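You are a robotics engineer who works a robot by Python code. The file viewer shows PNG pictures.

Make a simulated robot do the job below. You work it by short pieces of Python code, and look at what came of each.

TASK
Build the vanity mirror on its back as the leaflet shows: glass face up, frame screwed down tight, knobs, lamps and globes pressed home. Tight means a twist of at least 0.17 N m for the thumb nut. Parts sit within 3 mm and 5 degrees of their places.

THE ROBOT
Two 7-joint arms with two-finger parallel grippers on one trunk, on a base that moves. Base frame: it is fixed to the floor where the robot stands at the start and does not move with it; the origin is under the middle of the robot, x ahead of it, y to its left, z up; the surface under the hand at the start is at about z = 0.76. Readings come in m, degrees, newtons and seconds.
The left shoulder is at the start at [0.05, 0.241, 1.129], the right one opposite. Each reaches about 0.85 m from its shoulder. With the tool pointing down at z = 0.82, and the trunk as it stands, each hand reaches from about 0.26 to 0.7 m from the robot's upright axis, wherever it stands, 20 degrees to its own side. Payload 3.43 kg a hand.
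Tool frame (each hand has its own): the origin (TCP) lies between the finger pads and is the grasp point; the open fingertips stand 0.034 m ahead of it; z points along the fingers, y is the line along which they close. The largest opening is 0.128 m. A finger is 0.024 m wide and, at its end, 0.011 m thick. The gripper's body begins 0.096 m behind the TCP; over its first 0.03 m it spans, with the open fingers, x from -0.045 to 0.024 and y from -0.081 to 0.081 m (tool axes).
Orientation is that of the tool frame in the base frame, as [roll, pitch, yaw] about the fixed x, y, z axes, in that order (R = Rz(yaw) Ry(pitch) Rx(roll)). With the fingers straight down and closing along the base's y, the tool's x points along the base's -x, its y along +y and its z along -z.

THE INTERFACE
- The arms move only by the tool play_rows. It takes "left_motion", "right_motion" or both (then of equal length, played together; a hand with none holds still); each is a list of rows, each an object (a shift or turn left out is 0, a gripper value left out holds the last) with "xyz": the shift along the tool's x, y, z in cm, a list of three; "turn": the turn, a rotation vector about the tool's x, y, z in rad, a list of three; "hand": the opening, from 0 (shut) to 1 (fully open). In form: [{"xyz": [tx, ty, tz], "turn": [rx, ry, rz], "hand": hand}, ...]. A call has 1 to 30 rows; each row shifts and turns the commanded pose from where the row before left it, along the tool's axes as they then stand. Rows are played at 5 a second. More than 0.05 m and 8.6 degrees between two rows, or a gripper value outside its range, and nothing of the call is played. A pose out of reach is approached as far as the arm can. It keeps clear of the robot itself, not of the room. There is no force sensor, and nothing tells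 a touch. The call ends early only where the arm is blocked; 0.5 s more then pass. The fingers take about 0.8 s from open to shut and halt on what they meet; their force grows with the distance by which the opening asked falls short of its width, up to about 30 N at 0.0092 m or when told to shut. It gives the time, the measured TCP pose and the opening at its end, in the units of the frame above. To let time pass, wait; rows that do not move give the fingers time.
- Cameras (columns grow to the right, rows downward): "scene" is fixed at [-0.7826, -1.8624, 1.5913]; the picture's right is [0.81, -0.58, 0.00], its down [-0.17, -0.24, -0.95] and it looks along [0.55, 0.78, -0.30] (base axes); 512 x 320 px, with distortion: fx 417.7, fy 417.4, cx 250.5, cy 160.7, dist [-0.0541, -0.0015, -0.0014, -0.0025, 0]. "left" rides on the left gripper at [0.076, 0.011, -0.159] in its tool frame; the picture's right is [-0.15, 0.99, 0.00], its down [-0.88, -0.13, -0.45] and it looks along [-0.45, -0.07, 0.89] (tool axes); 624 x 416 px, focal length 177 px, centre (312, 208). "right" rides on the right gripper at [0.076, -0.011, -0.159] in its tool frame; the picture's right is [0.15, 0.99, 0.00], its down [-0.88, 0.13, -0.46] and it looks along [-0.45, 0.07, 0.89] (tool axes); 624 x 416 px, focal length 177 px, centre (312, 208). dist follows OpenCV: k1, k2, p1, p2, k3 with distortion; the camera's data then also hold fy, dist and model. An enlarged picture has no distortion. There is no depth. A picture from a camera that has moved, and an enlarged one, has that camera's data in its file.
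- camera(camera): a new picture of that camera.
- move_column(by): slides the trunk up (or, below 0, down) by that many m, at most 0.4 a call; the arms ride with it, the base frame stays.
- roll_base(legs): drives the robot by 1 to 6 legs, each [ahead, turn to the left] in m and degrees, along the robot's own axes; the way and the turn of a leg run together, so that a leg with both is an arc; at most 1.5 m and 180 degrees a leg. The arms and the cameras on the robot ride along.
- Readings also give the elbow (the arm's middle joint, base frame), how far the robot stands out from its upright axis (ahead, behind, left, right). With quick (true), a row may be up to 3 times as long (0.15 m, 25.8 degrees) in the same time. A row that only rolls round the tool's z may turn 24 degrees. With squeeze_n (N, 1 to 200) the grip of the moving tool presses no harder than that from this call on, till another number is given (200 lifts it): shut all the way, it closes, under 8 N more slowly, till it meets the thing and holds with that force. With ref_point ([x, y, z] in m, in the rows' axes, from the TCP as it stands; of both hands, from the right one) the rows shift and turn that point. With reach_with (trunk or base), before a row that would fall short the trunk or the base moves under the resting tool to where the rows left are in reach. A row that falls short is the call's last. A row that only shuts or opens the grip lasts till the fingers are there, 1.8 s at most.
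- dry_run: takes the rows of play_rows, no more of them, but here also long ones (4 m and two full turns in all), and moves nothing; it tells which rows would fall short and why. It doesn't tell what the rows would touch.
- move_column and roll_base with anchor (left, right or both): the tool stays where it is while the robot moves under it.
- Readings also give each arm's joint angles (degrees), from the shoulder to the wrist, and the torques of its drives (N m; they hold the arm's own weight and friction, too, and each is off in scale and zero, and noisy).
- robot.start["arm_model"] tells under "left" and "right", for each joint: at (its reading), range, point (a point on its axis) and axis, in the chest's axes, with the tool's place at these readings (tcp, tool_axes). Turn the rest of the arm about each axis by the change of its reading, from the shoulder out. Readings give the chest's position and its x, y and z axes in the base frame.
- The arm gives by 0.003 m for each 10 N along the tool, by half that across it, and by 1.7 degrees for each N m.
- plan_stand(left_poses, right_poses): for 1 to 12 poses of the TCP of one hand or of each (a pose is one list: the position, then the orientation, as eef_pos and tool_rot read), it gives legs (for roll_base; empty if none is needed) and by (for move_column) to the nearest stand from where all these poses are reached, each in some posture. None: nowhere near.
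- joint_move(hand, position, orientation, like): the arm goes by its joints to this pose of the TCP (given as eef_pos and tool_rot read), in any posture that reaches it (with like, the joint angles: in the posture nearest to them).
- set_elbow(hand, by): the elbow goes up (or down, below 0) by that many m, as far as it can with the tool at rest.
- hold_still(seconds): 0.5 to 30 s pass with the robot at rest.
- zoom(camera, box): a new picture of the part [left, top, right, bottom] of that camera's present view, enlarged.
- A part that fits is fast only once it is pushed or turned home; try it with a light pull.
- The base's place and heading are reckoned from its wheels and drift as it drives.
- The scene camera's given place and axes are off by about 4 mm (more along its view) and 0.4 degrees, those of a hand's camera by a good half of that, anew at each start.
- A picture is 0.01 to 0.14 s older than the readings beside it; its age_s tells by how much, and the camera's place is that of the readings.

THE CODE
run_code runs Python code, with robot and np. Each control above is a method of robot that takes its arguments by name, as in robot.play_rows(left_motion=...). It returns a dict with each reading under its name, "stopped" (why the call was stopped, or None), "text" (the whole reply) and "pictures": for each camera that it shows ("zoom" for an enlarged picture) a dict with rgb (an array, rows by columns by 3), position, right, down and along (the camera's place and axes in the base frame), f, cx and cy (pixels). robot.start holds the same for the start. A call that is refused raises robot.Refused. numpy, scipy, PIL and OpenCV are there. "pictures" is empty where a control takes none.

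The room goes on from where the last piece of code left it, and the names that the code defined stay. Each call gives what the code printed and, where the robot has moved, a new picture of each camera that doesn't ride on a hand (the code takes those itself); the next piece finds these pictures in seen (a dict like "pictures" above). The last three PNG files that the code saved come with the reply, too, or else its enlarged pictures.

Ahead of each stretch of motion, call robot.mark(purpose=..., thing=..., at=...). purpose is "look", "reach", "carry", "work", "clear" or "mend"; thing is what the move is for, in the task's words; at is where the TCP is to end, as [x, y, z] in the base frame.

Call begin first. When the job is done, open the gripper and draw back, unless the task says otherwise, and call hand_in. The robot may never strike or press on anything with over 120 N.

Request:
begin()

```text
The code runs in /workdir/runs/start0.
time: 0.0
left_eef_pos: [0.2716, 0.138, 1.0408]
left_tool_rot: [-180.0, 0.1, 180.0]
left_opening: 0.128
left_joint angles: [109.6, 41.8, -75.4, 131.9, -60.2, 99.8, -85.3]
left_joint torques: [8.34, -0.92, 7.27, -3.23, -0.03, -0.01, -0.07]
left_elbow: [0.2781, 0.432, 1.2154]
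right_eef_pos: [0.3598, -0.0987, 1.0507]
right_tool_rot: [179.9, 0.0, 179.8]
right_opening: 0.1279
right_joint angles: [103.7, 30.8, -74.6, 111.6, -70.1, 105.8, -94.6]
right_joint torques: [12.87, -0.22, 3.78, -1.23, 0.09, 0.02, -0.02]
right_elbow: [0.3195, -0.381, 1.198]
trunk travel left (down, up): [-0.3, 0.101]
robot x, y, heading: [-0.0021, 0.0007, -0.0]
stands out: [0.405, 0.28, 0.498, 0.447]
chest position: [-0.0008, -0.0006, 1.1284]
chest axes: [[1.0, 0.0, 0.0], [0.0, 1.0, 0.0], [0.0, 0.0, 1.0]]
at 0 s; pictures: scene
```

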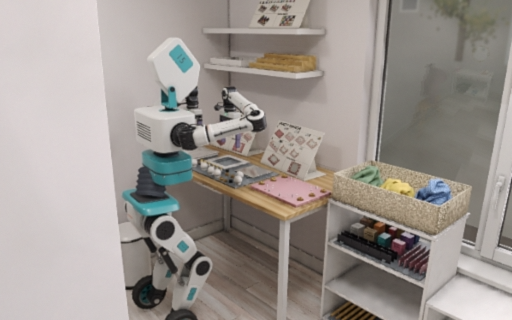

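```python
from PIL import Image
import json
def save(p,name,scale=1):
    im=Image.fromarray(p['rgb'])
    if scale!=1: im=im.resize((int(im.width*scale),int(im.height*scale)),Image.LANCZOS)
    im.save(name)
print({k:v for k,v in robot.start.items() if k not in('pictures',)})
L=robot.camera(camera='left')['pictures']['left']
R=robot.camera(camera='right')['pictures']['right']
save(L,'l.png',2);save(R,'r.png',2)
z=robot.zoom(camera='scene',box=[180,110,340,220])
print(z['text'])
save(z['pictures']['zoom'],'z.png')
print({k:v for k,v in L.items() if k!='rgb'})
```

```text
{'stopped': None, 'text': 'time: 0.0\nleft_eef_pos: [0.2716, 0.138, 1.0408]\nleft_tool_rot: [-180.0, 0.1, 180.0]\nleft_opening: 0.128\nleft_joint angles: [109.6, 41.8, -75.4, 131.9, -60.2, 99.8, -85.3]\nleft_joint torques: [8.34, -0.92, 7.27, -3.23, -0.03, -0.01, -0.07]\nleft_elbow: [0.2781, 0.432, 1.2154]\nright_eef_pos: [0.3598, -0.0987, 1.0507]\nright_tool_rot: [179.9, 0.0, 179.8]\nright_opening: 0.1279\nright_joint angles: [103.7, 30.8, -74.6, 111.6, -70.1, 105.8, -94.6]\nright_joint torques: [12.87, -0.22, 3.78, -1.23, 0.09, 0.02, -0.02]\nright_elbow: [0.3195, -0.381, 1.198]\ntrunk travel left (down, up): [-0.3, 0.101]\nrobot x, y, heading: [-0.0021, 0.0007, -0.0]\nstands out: [0.405, 0.28, 0.498, 0.447]\nchest position: [-0.0008, -0.0006, 1.1284]\nchest axes: [[1.0, 0.0, 0.0], [0.0, 1.0, 0.0], [0.0, 0.0, 1.0]]', 'time': 0.0, 'left_eef_pos': [0.2716, 0.138, 1.0408], 'left_tool_rot': [-180.0, 0.1, 180.0], 'left_opening': 0.128, 'left_joint angles': [109.6, 41.8, -75.4, 131.9, -60.2, 99.8, -85.3], 'left_joint torques': [8.34, -0.92, 7.27, -3.23, -0.03, -0.01, -0.07], 'left_elbow': [0.2781, 0.432, 1.2154], 'right_eef_pos': [0.3598, -0.0987, 1.0507], 'right_tool_rot': [179.9, 0.0, 179.8], 'right_opening':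 0.1279, 'right_joint angles': [103.7, 30.8, -74.6, 111.6, -70.1, 105.8, -94.6], 'right_joint torques': [12.87, -0.22, 3.78, -1.23, 0.09, 0.02, -0.02], 'right_elbow': [0.3195, -0.381, 1.198], 'trunk travel left (down, up)': [-0.3, 0.101], 'robot x, y, heading': [-0.0021, 0.0007, -0.0], 'stands out': [0.405, 0.28, 0.498, 0.447], 'chest position': [-0.0008, -0.0006, 1.1284], 'chest axes': [[1.0, 0.0, 0.0], [0.0, 1.0, 0.0], [0.0, 0.0, 1.0]], 'arm_model': {'left': {'at': [109.59, 41.79, -75.38, 131.88, -60.19, 99.79, -85.33], 'range': [[-66.0, 170.0], [-23.0, 147.0], [-147.0, 147.0], [2.0, 144.0], [-164.0, 164.0], [-115.0, 115.0], [-172.0, 172.0]], 'point': [[0.05, 0.1768, 0.0], [0.05, 0.2412, 0.0], [0.1153, 0.3031, 0.0232], [0.2782, 0.4333, 0.0866], [0.288, 0.3393, 0.1128], [0.2717, 0.139, 0.1477], [0.2717, 0.1389, 0.0927]], 'axis': [[0.0, -1.0, 0.0], [-0.3353, 0.0, 0.9421], [-0.7025, -0.6664, -0.25], [0.4829, -0.1882, -0.8552], [0.0797, 0.982, -0.1711], [0.9967, -0.081, -0.0007], [0.0008, 0.001, 1.0]], 'slides': [False, False, False, False, False, False, False], 'tcp': [0.2716, 0.1387, -0.0883], 'tool_axes': [[-1.0, -0.0004, 0.0008], [-0.0004, 1.0, -0.001], [-0.0008, -0.001, -1.0]]}, 'right': {'at': [103.66, 30.79, -74.6, 111.65, -70.13, 105.79, -94.63], 'range': [[-66.0, 170.0], [-23.0, 147.0], [-147.0, 147.0], [2.0, 144.0], [-164.0, 164.0], [-115.0, 115.0], [-172.0, 172.0]], 'point': [[0.05, -0.1767, 0.0], [0.05, -0.2411, 0.0], [0.1276, -0.2888, 0.0189], [0.3171, -0.3833, 0.0704], [0.3433, -0.2946, 0.1032], [0.3595, -0.0991, 0.159], [0.3595, -0.099, 0.104]], 'axis': [[0.0, -1.0, 0.0], [0.2362, 0.0, -0.9717], [0.8348, -0.5119, 0.2029], [-0.3599, -0.2282, 0.9047], [0.0794, 0.9586, 0.2734], [-0.9966, 0.0825, 0.0], [0.0001, 0.0014, -1.0]], 'slides': [False, False, False, False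, False, False, False], 'tcp': [0.3595, -0.0988, -0.077], 'tool_axes': [[-1.0, 0.0019, -0.0001], [0.0019, 1.0, 0.0014], [0.0001, 0.0014, -1.0]]}}}
2.89 times; it has an f, cx and cy of its own
{'position': array([0.1967, 0.1487, 1.199 ]), 'right': array([ 0.1457,  0.9893, -0.001 ]), 'down': array([ 0.8809, -0.1293,  0.4552]), 'along': array([ 0.4501, -0.0673, -0.8904]), 'f': 177.1, 'cx': 312.0, 'cy': 208.0, 'age_s': 0.097}
at 0 s; pictures: l.png, r.png, z.png
```

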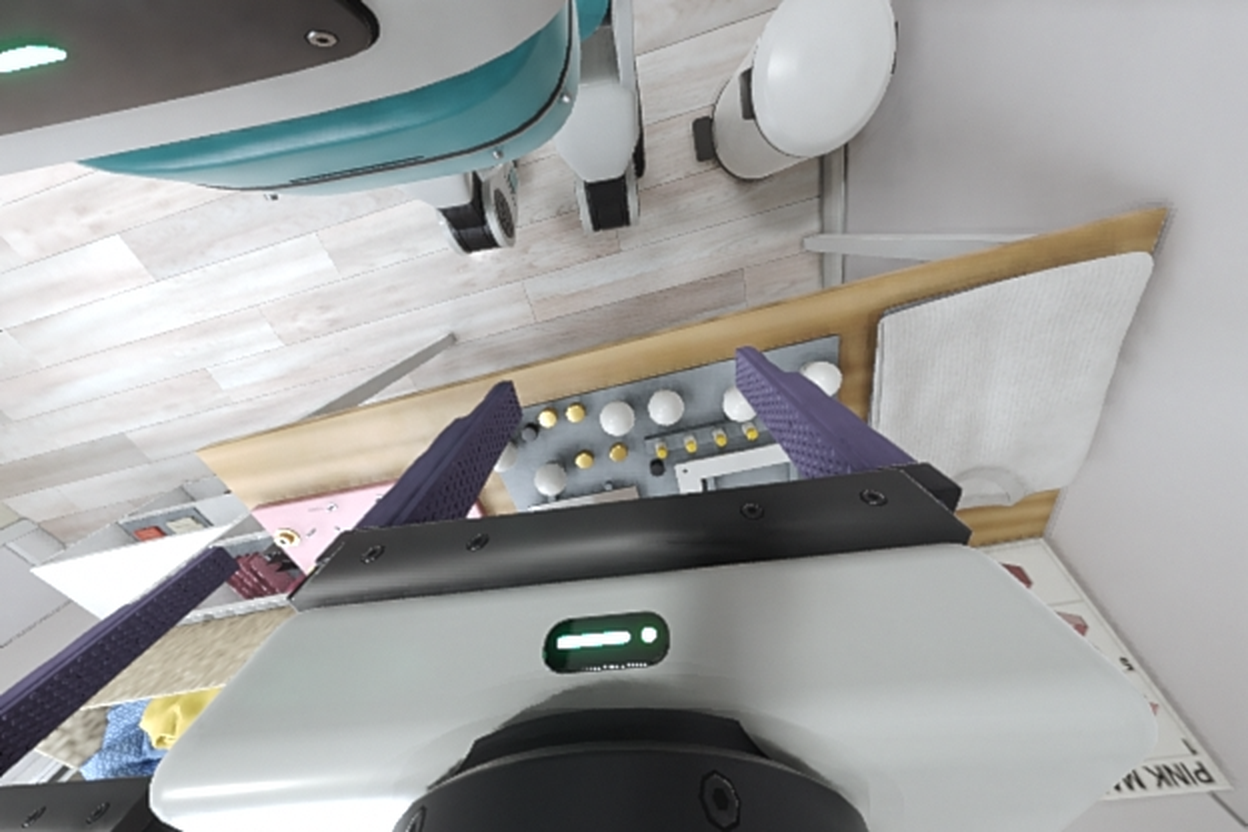

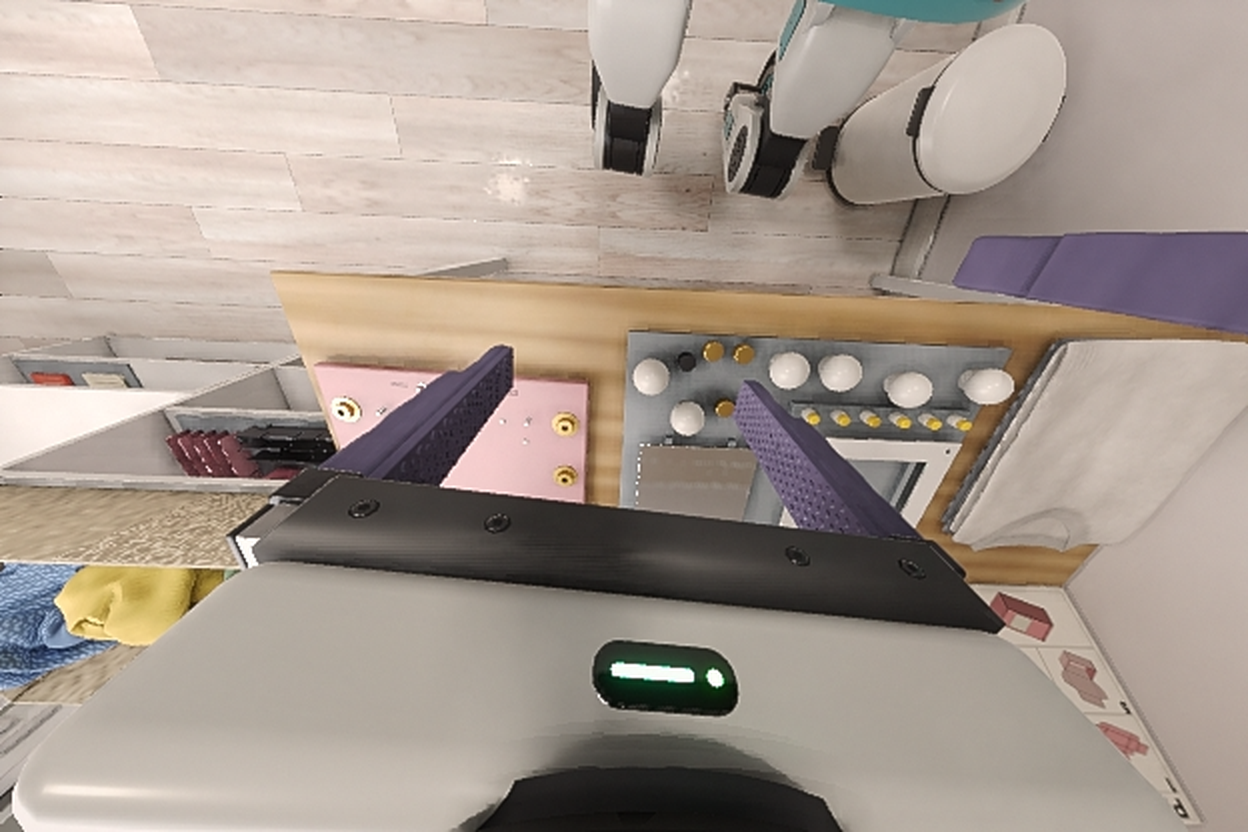

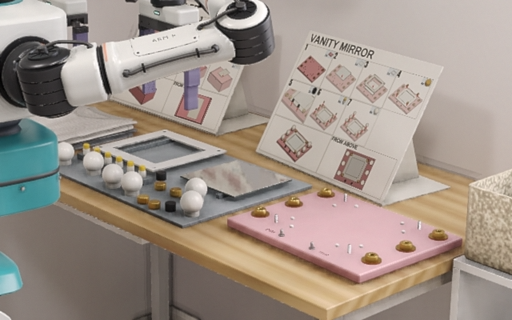

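```python
z=robot.zoom(camera='scene',box=[255,115,330,185]);print(z['text'],z['pictures']['zoom']['rgb'].shape)
save(z['pictures']['zoom'],'z1.png',2.5)
z=robot.zoom(camera='scene',box=[245,162,330,212]);print(z['text'])
save(z['pictures']['zoom'],'z2.png',2.5)
z=robot.zoom(camera='scene',box=[192,140,277,193]);print(z['text'])
save(z['pictures']['zoom'],'z3.png',2.5)
```

```text
4.55 times; it has an f, cx and cy of its own (320, 512, 3)
6.00 times; it has an f, cx and cy of its own
6.02 times; it has an f, cx and cy of its own
at 0 s; pictures: z1.png, z2.png, z3.png
```

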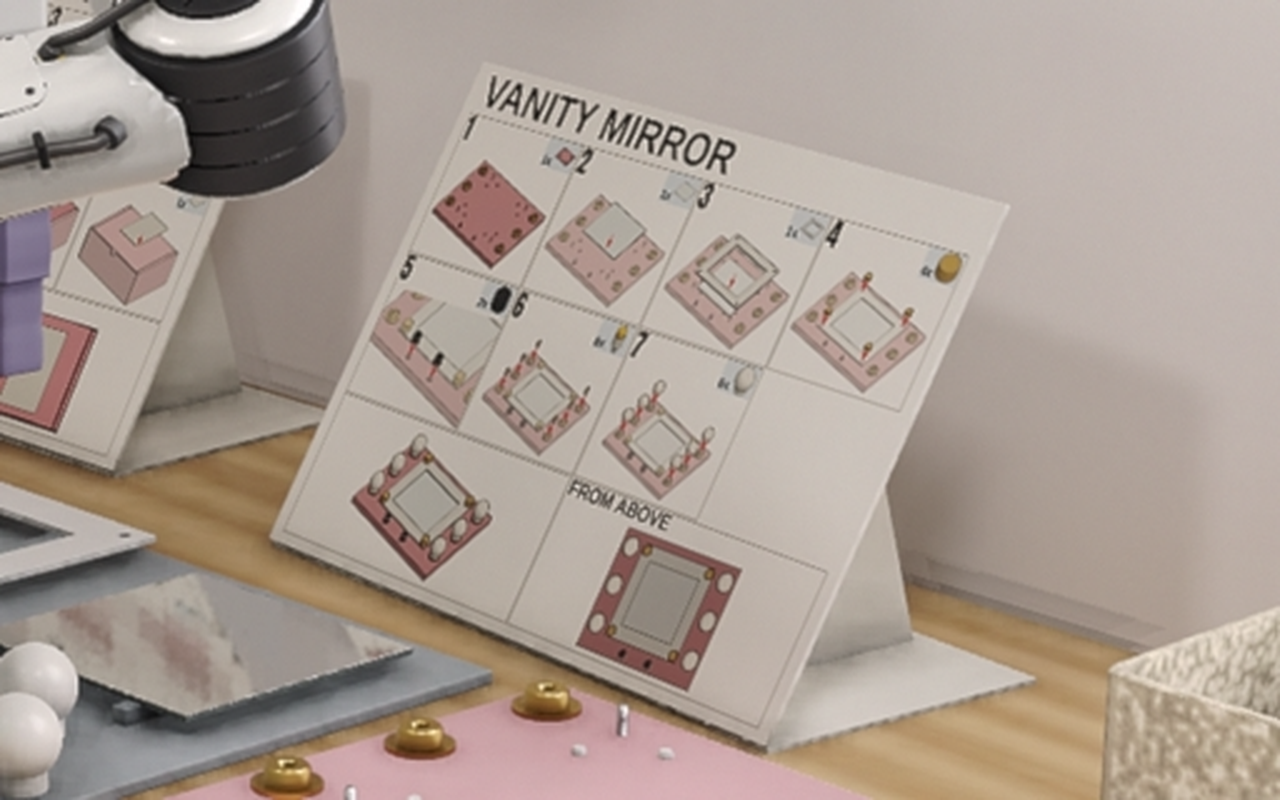

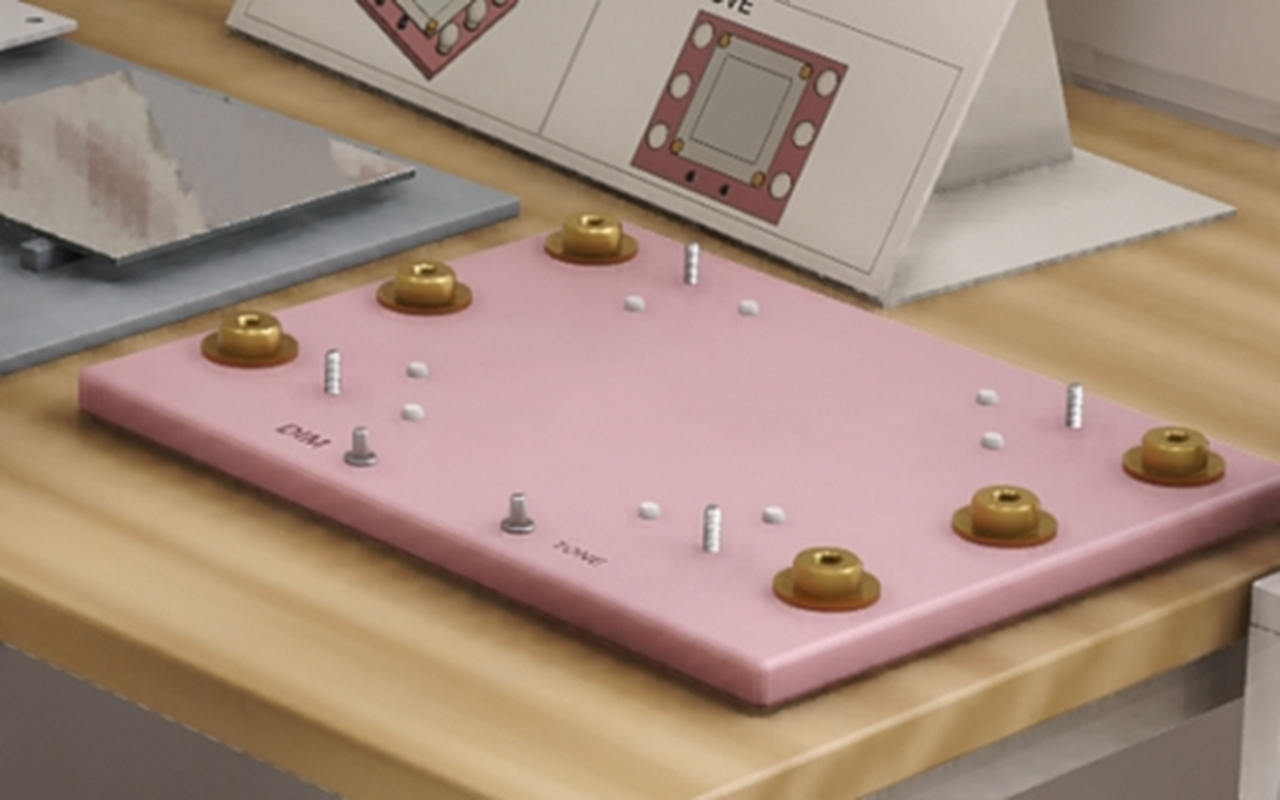

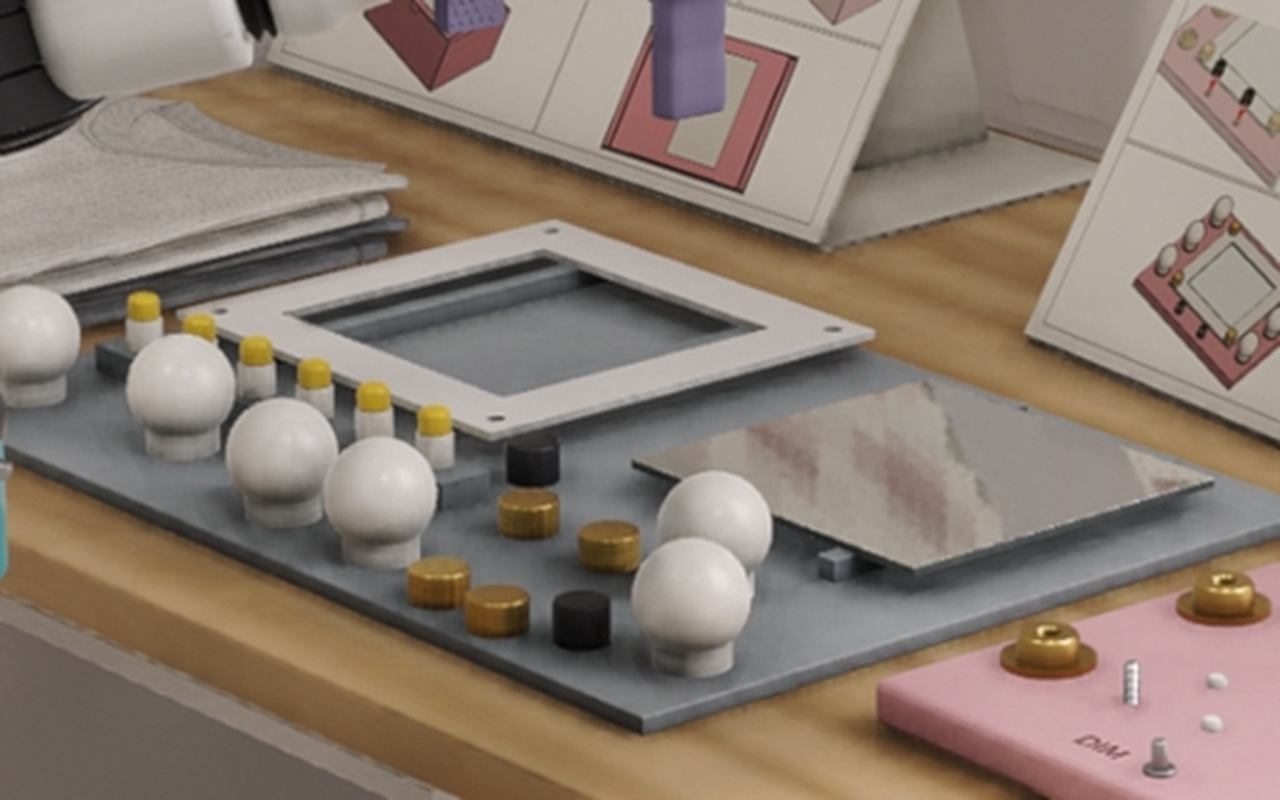

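```python
z=robot.zoom(camera='scene',box=[262,122,326,162]);print(z['text'],z['pictures']['zoom']['rgb'].shape)
save(z['pictures']['zoom'],'z1.png',3)
z=robot.zoom(camera='right',box=[300,155,520,285]);print(z['text'],z['pictures']['zoom']['rgb'].shape)
save(z['pictures']['zoom'],'z2.png',2)
z=robot.zoom(camera='left',box=[235,155,435,275]);print(z['text'])
save(z['pictures']['zoom'],'z3.png',2)
print({k:v for k,v in z['pictures']['zoom'].items() if k!='rgb'})
print({k:v for k,v in robot.start['pictures']['scene'].items() if k!='rgb'})
```

```text
7.97 times; it has an f, cx and cy of its own (320, 512, 3)
2.84 times; it has an f, cx and cy of its own (416, 624, 3)
3.12 times; it has an f, cx and cy of its own
{'position': array([0.1967, 0.1487, 1.199 ]), 'right': array([ 0.1457,  0.9893, -0.001 ]), 'down': array([ 0.8809, -0.1293,  0.4552]), 'along': array([ 0.4501, -0.0673, -0.8904]), 'f': 552.6, 'cx': 240.2, 'cy': 186.2, 'age_s': 0.097}
{'position': array([-0.7826, -1.8624,  1.5913]), 'right': array([ 0.815 , -0.5795,  0.    ]), 'down': array([-0.1727, -0.2428, -0.9546]), 'along': array([ 0.5532,  0.7779, -0.298 ]), 'f': 417.7, 'cx': 250.5, 'cy': 160.7, 'fy': 417.4, 'dist': array([-0.0541, -0.0015, -0.0014, -0.0025,  0.    ]), 'model': 'radial', 'age_s': 0.105}
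at 0 s; pictures: z1.png, z2.png, z3.png
```

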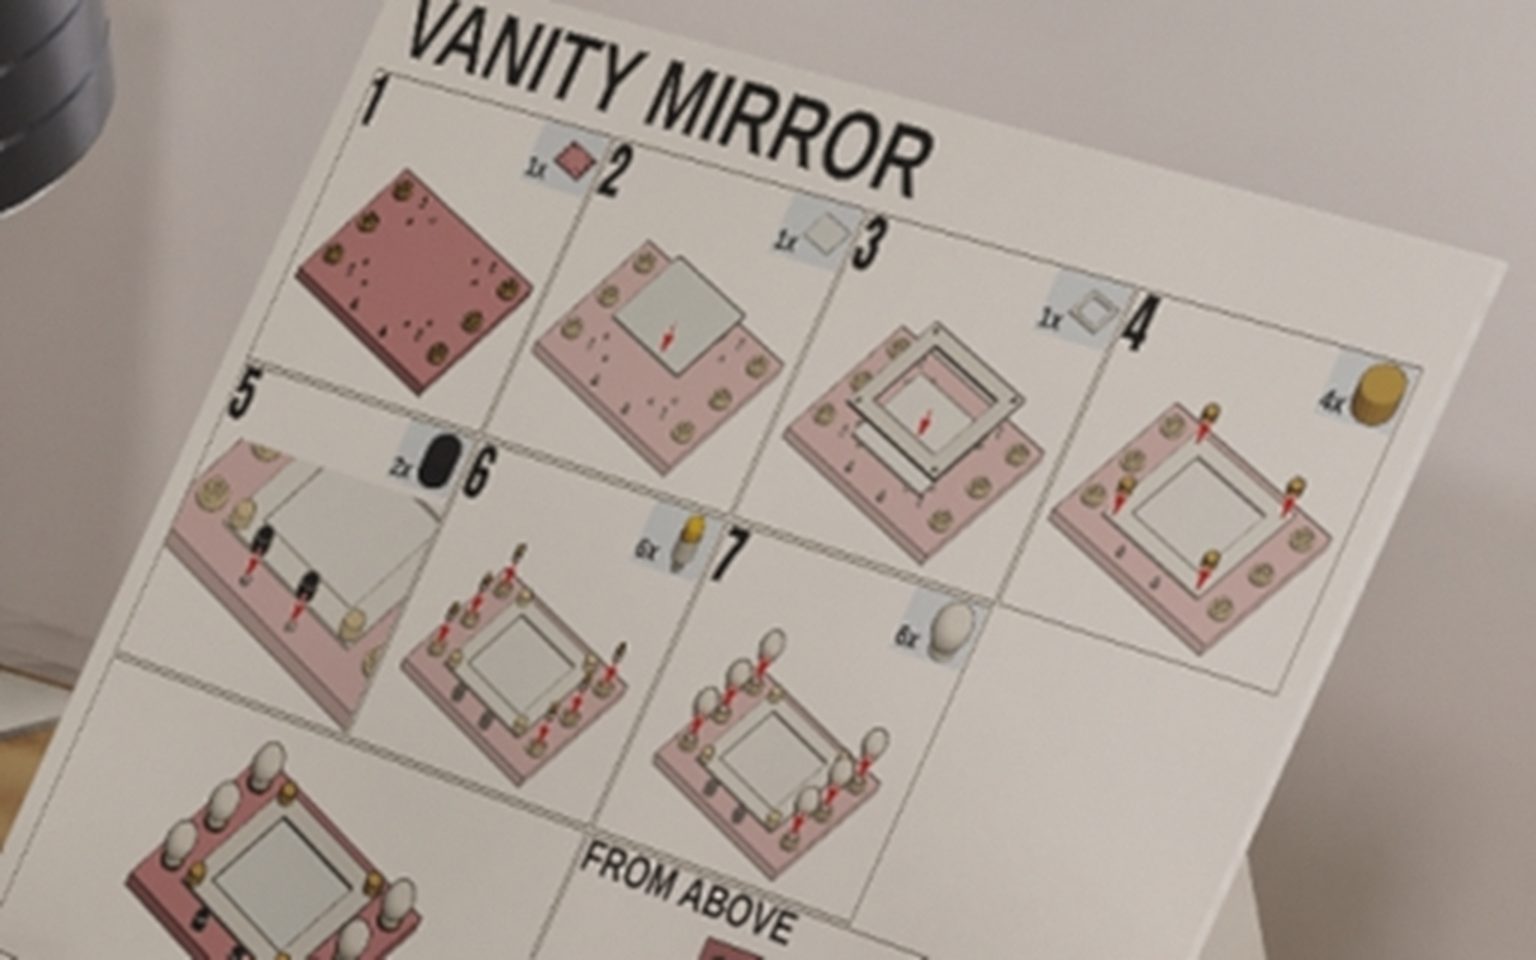

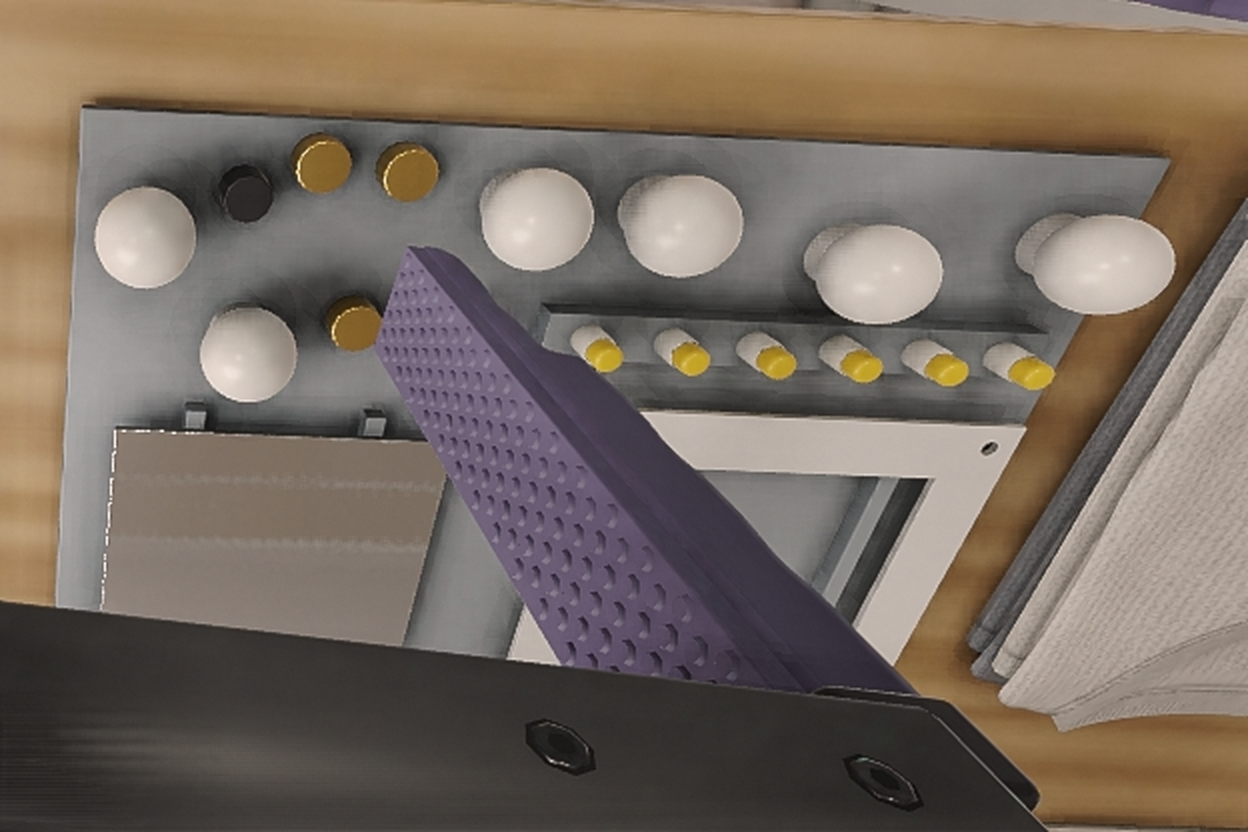

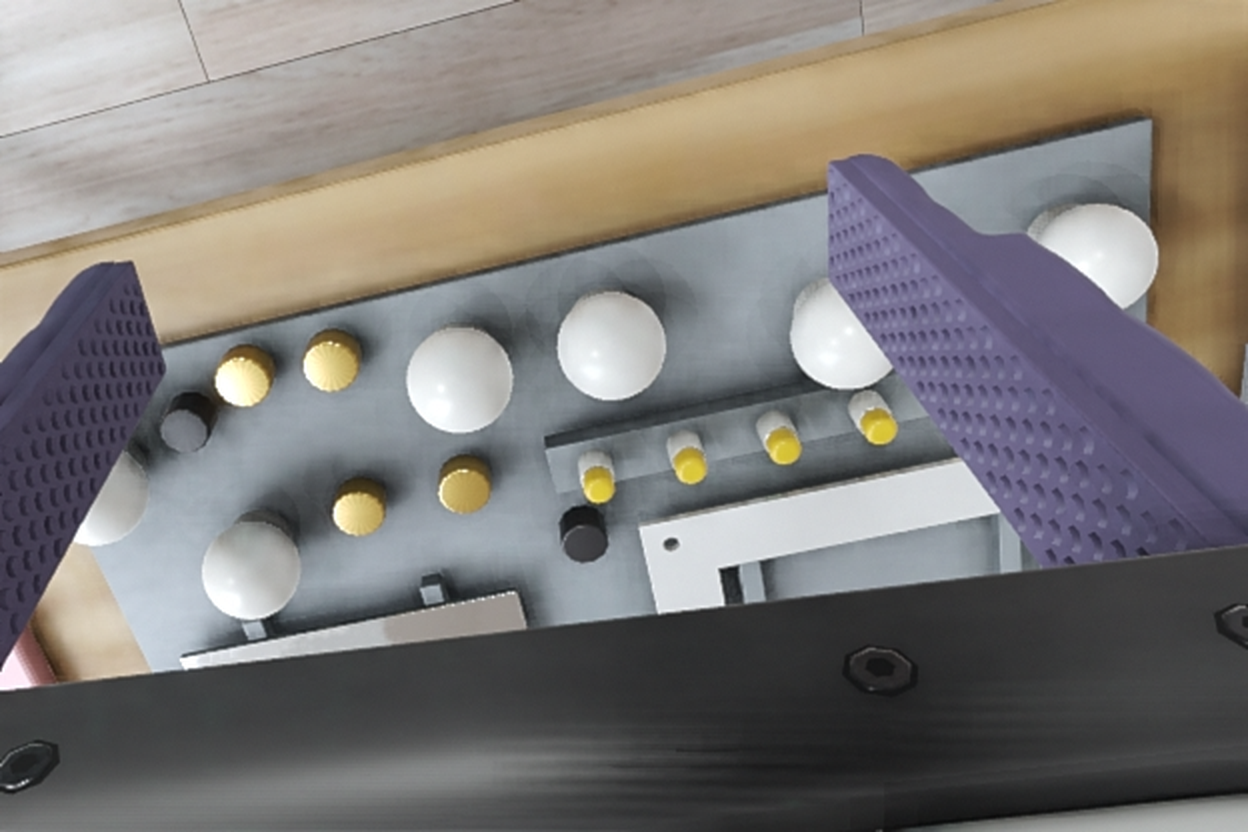

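```python
import cv2
from scipy.spatial.transform import Rotation as Rot
from PIL import ImageDraw
def ray(p,u,v):
    x=(u-p['cx'])/p['f']; y=(v-p['cy'])/p.get('fy',p['f'])
    if 'dist' in p and p['dist'] is not None and np.any(p['dist']):
        K=np.array([[p['f'],0,p['cx']],[0,p.get('fy',p['f']),p['cy']],[0,0,1]])
        x,y=cv2.undistortPoints(np.array([[[u,v]]],float),K,np.array(p['dist']))[0,0]
    d=np.array(p['along'])+x*np.array(p['right'])+y*np.array(p['down'])
    return np.array(p['position'],float),d/np.linalg.norm(d)
def proj(p,P):
    P=np.asarray(P,float); d=P-np.array(p['position'])
    x=d@np.array(p['right']);y=d@np.array(p['down']);z=d@np.array(p['along'])
    x=x/z;y=y/z
    if 'dist' in p and p['dist'] is not None and np.any(p['dist']):
        k1,k2,p1,p2,k3=p['dist'];r2=x*x+y*y;c=1+k1*r2+k2*r2*r2+k3*r2**3
        x,y=x*c+2*p1*x*y+p2*(r2+2*x*x),y*c+p1*(r2+2*y*y)+2*p2*x*y
    return np.stack([p['cx']+p['f']*x,p['cy']+p.get('fy',p['f'])*y],-1)
def onz(p,u,v,z):
    o,d=ray(p,u,v);return o+d*(z-o[2])/d[2]
def tri(obs):
    A=np.zeros((3,3));b=np.zeros(3);rs=[]
    for p,u,v in obs:
        o,d=ray(p,u,v);M=np.eye(3)-np.outer(d,d);A+=M;b+=M@o;rs.append((o,M))
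    P=np.linalg.solve(A,b)
    return P,[round(float(np.linalg.norm(M@(P-o)))*1000,2) for o,M in rs]
def zoom(cam,box): return robot.zoom(camera=cam,box=[float(b) for b in box])['pictures']['zoom']
def cam(c): return robot.camera(camera=c)['pictures'][c]
def zoomat(c,P,k=6,base=None):
    b=base or cam(c); H,W=b['rgb'].shape[:2]
    u,v=proj(b,P); w=W/k;h=H/k
    l=min(max(u-w/2,0),W-w);t=min(max(v-h/2,0),H-h)
    return zoom(c,[l,t,l+w,t+h])
def ortho(p,x0,x1,y0,y1,z,res=0.0005):
    xs=np.arange(x1,x0,-res);ys=np.arange(y1,y0,-res)
    Y,X=np.meshgrid(ys,xs)
    uv=proj(p,np.stack([X,Y,np.full_like(X,z)],-1)).astype(np.float32)
    return cv2.remap(p['rgb'],uv[...,0],uv[...,1],cv2.INTER_CUBIC)
def grid(img,x0,x1,y0,y1,res,step=0.05):
    im=Image.fromarray(img);d=ImageDraw.Draw(im)
    for x in np.arange(np.ceil(x0/step)*step,x1,step):
        r=(x1-x)/res;d.line([(0,r),(im.width,r)],fill=(0,255,255),width=1);d.text((2,r+1),'%.3f'%x,fill=(255,0,0))
    for y in np.arange(np.ceil(y0/step)*step,y1,step):
        c=(y1-y)/res;d.line([(c,0),(c,im.height)],fill=(0,255,255),width=1);d.text((c+2,2),'%.3f'%y,fill=(255,0,0))
    return im
S0={}
S0['Rp']=zoom('right',[140,160,320,280]);save(S0['Rp'],'a.png',2)
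S0['Sb']=zoom('scene',[245,162,330,215]);S0['Sm']=zoom('scene',[192,140,277,193])
S0['Rm']=zoom('right',[300,155,520,285]);S0['Lm']=zoom('left',[235,155,435,275])
for k in S0: print(k,{a:b for a,b in S0[k].items() if a!='rgb'})
a=grid(ortho(S0['Sb'],0.25,0.75,-0.6,0.0,0.775),0.25,0.75,-0.6,0.0,0.0005);a.save('b.png')
a=grid(ortho(S0['Sm'],0.25,0.75,-0.2,0.45,0.775),0.25,0.75,-0.2,0.45,0.0005);a.save('c.png')
```

```text
Rp {'position': array([ 0.2826, -0.1096,  1.2116]), 'right': array([-0.1453,  0.9894,  0.0019]), 'down': array([0.8806, 0.1285, 0.456 ]), 'along': array([ 0.4509,  0.0679, -0.89  ]), 'f': 614.0, 'cx': 596.3, 'cy': 166.4, 'age_s': 0.087}
Sb {'position': array([-0.7826, -1.8624,  1.5913]), 'right': array([ 0.815 , -0.5795,  0.    ]), 'down': array([-0.1727, -0.2428, -0.9546]), 'along': array([ 0.5532,  0.7779, -0.298 ]), 'f': 2504.8, 'cx': 32.9, 'cy': -7.8, 'age_s': 0.105}
Sm {'position': array([-0.7826, -1.8624,  1.5913]), 'right': array([ 0.815 , -0.5795,  0.    ]), 'down': array([-0.1727, -0.2428, -0.9546]), 'along': array([ 0.5532,  0.7779, -0.298 ]), 'f': 2514.9, 'cx': 352.1, 'cy': 124.7, 'age_s': 0.105}
Rm {'position': array([ 0.2826, -0.1096,  1.2116]), 'right': array([-0.1453,  0.9894,  0.0019]), 'down': array([0.8806, 0.1285, 0.456 ]), 'along': array([ 0.4509,  0.0679, -0.89  ]), 'f': 502.4, 'cx': 34.0, 'cy': 174.0, 'age_s': 0.087}
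Lm {'position': array([0.1967, 0.1487, 1.199 ]), 'right': array([ 0.1457,  0.9893, -0.001 ]), 'down': array([ 0.8809, -0.1293,  0.4552]), 'along': array([ 0.4501, -0.0673, -0.8904]), 'f': 552.6, 'cx': 240.2, 'cy': 186.2, 'age_s': 0.097}
at 0 s; pictures: a.png, b.png, c.png
```

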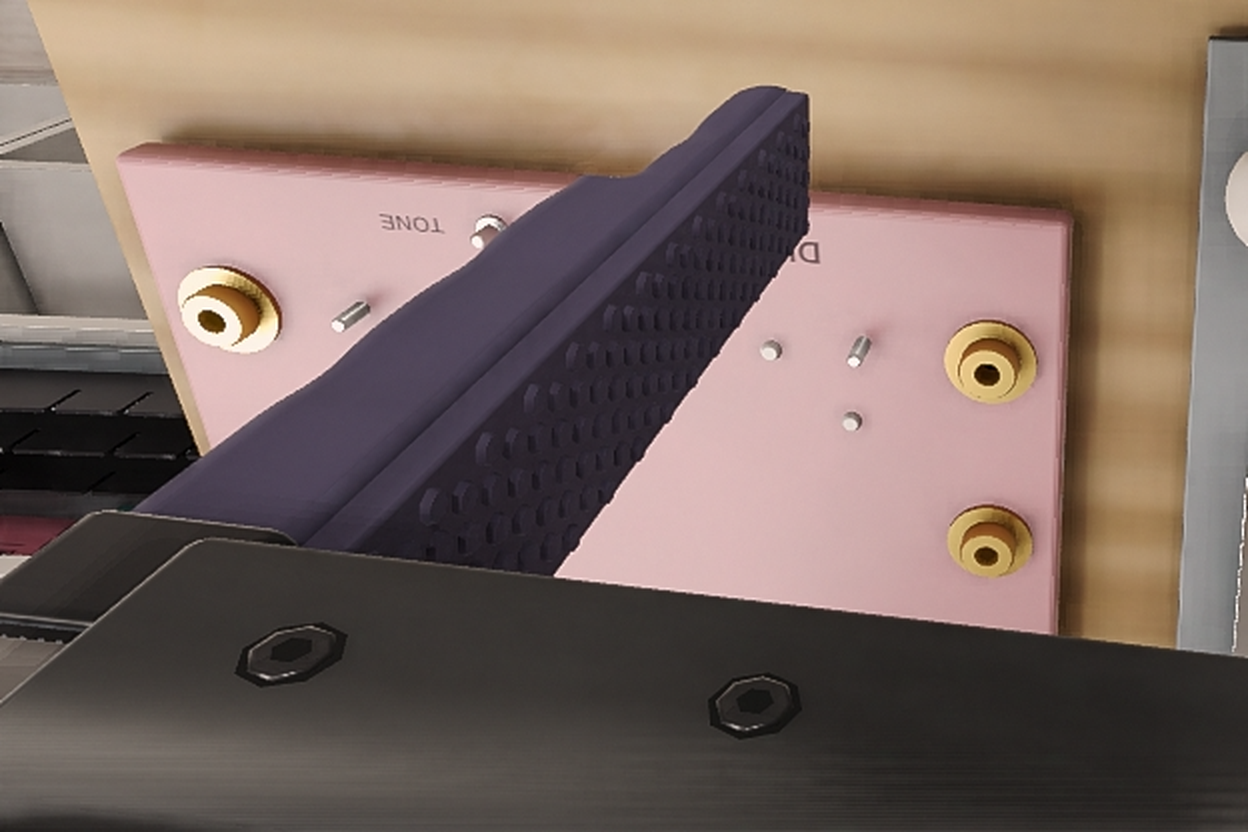

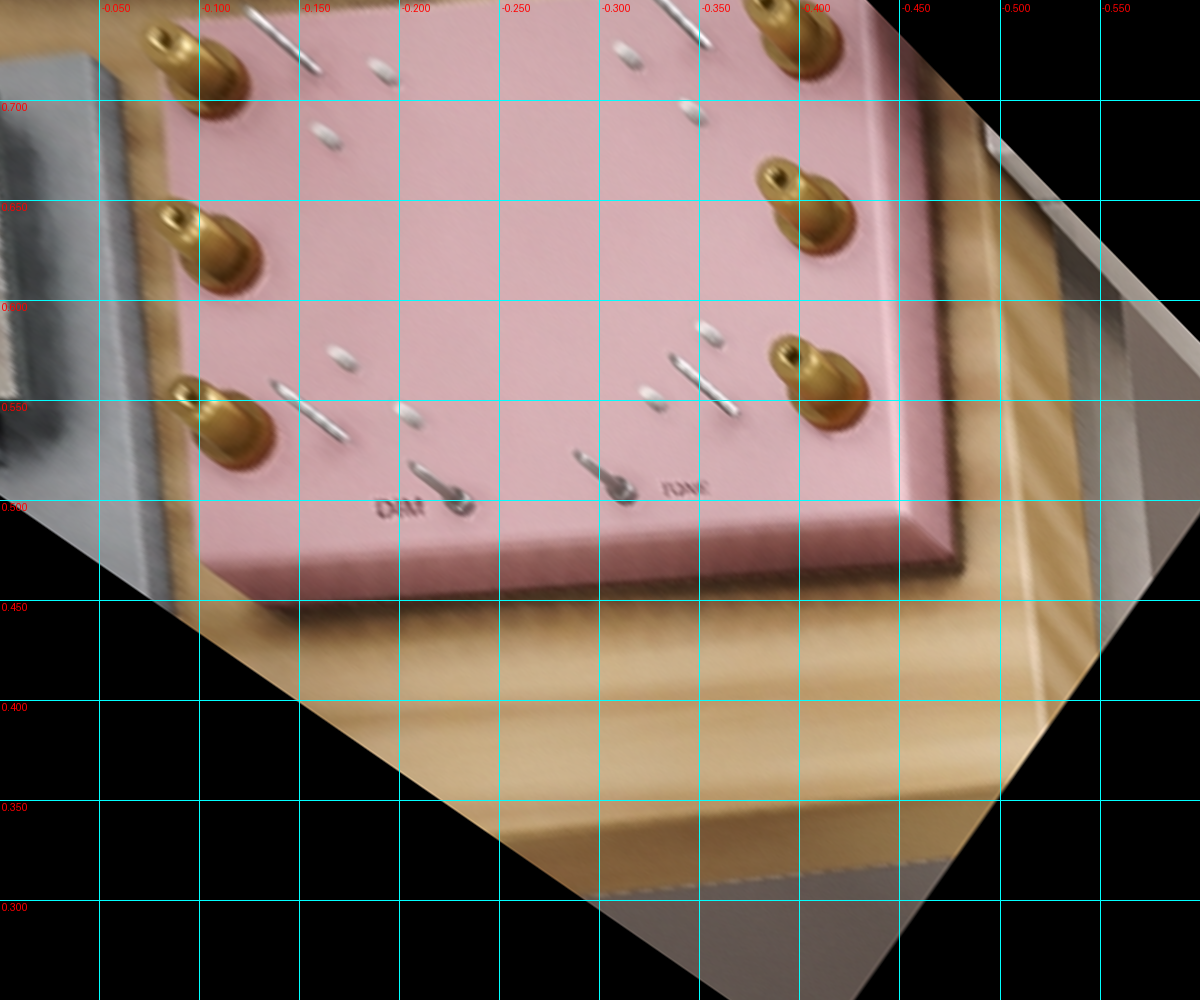

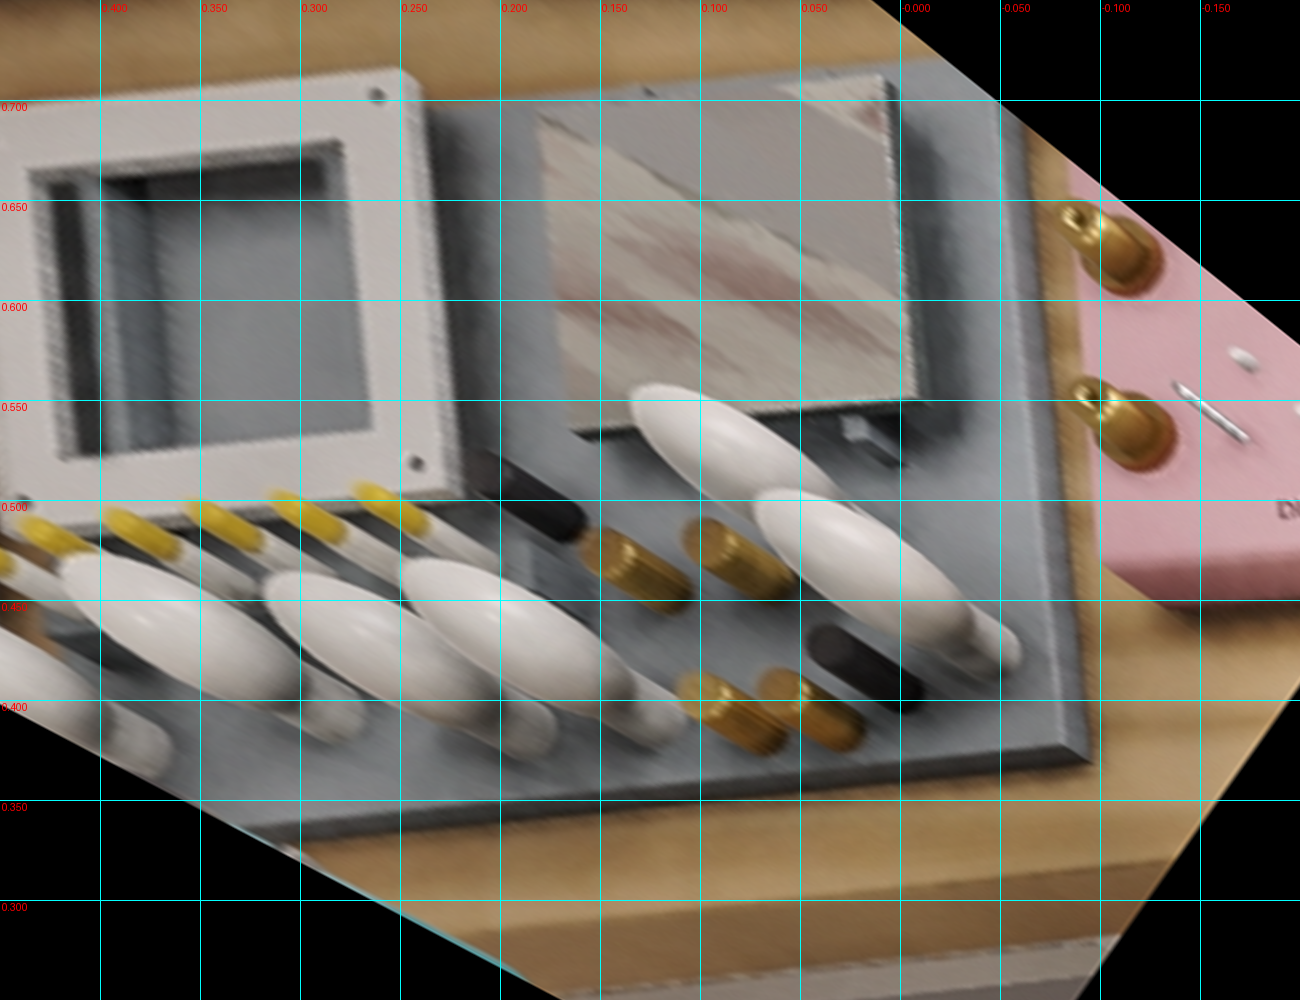

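```python
np.set_printoptions(precision=4,suppress=True)
def T2(name,a,b,s=2):
    P,e=tri([(S0['Rm'],a[0]/s-.25,a[1]/s-.25),(S0['Lm'],b[0]/s-.25,b[1]/s-.25)]);print(name,P,e);return P
T2('g2',(248,353),(251,569));T2('g3',(537,218),(460,379));T2('g4',(683,226),(611,345));T2('g5',(879,273),(845,333));T2('g6',(1103,264),(1097,255))
T2('n1',(322,165),(244,377));T2('n2',(408,173),(332,363));T2('n3',(354,325),(359,511))
T2('k1',(245,196),(184,427))
for a,b in zip([(604,356),(691,360),(777,364),(863,367)],[(598,487),(690,467),(784,448),(879,428)]):T2('lamp',a,b)
T2('glassC',(116,431),(182,657))
T2('rail',(372,416),(432,582))
T2('rackcorner',(550,315),(547,448))
A=zoomat('right',[0.52,0.02,0.78],6);save(A,'a.png',2)
A=zoomat('left',[0.49,0.12,0.78],6);save(A,'b.png',2)
A=zoomat('scene',[0.60,0.08,0.775],10);save(A,'c.png',2.5)
```

```text
g2 [0.4801 0.0034 0.8016] [0.53, 0.53]
g3 [0.3978 0.1102 0.8047] [0.19, 0.19]
g4 [0.3911 0.1717 0.8067] [0.76, 0.76]
g5 [0.3979 0.2621 0.8101] [1.19, 1.19]
g6 [0.3798 0.3562 0.8093] [1.6, 1.6]
n1 [0.3931 0.0188 0.7864] [0.31, 0.31]
n2 [0.3913 0.0568 0.787 ] [0.05, 0.05]
n3 [0.4659 0.0535 0.787 ] [0.19, 0.19]
k1 [ 0.4112 -0.0117  0.789 ] [0.03, 0.03]
lamp [0.454  0.1601 0.8103] [0.77, 0.77]
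lamp [0.4495 0.1986 0.8114] [1.13, 1.13]
lamp [0.4453 0.237  0.8125] [1.19, 1.19]
lamp [0.4405 0.2746 0.8139] [1.23, 1.23]
glassC [ 0.5385 -0.0477  0.7865] [1.45, 1.45]
rail [0.5156 0.0783 0.7804] [1.0, 1.0]
rackcorner [0.4457 0.141  0.7888] [1.37, 1.37]
at 0 s; pictures: a.png, b.png, c.png
```

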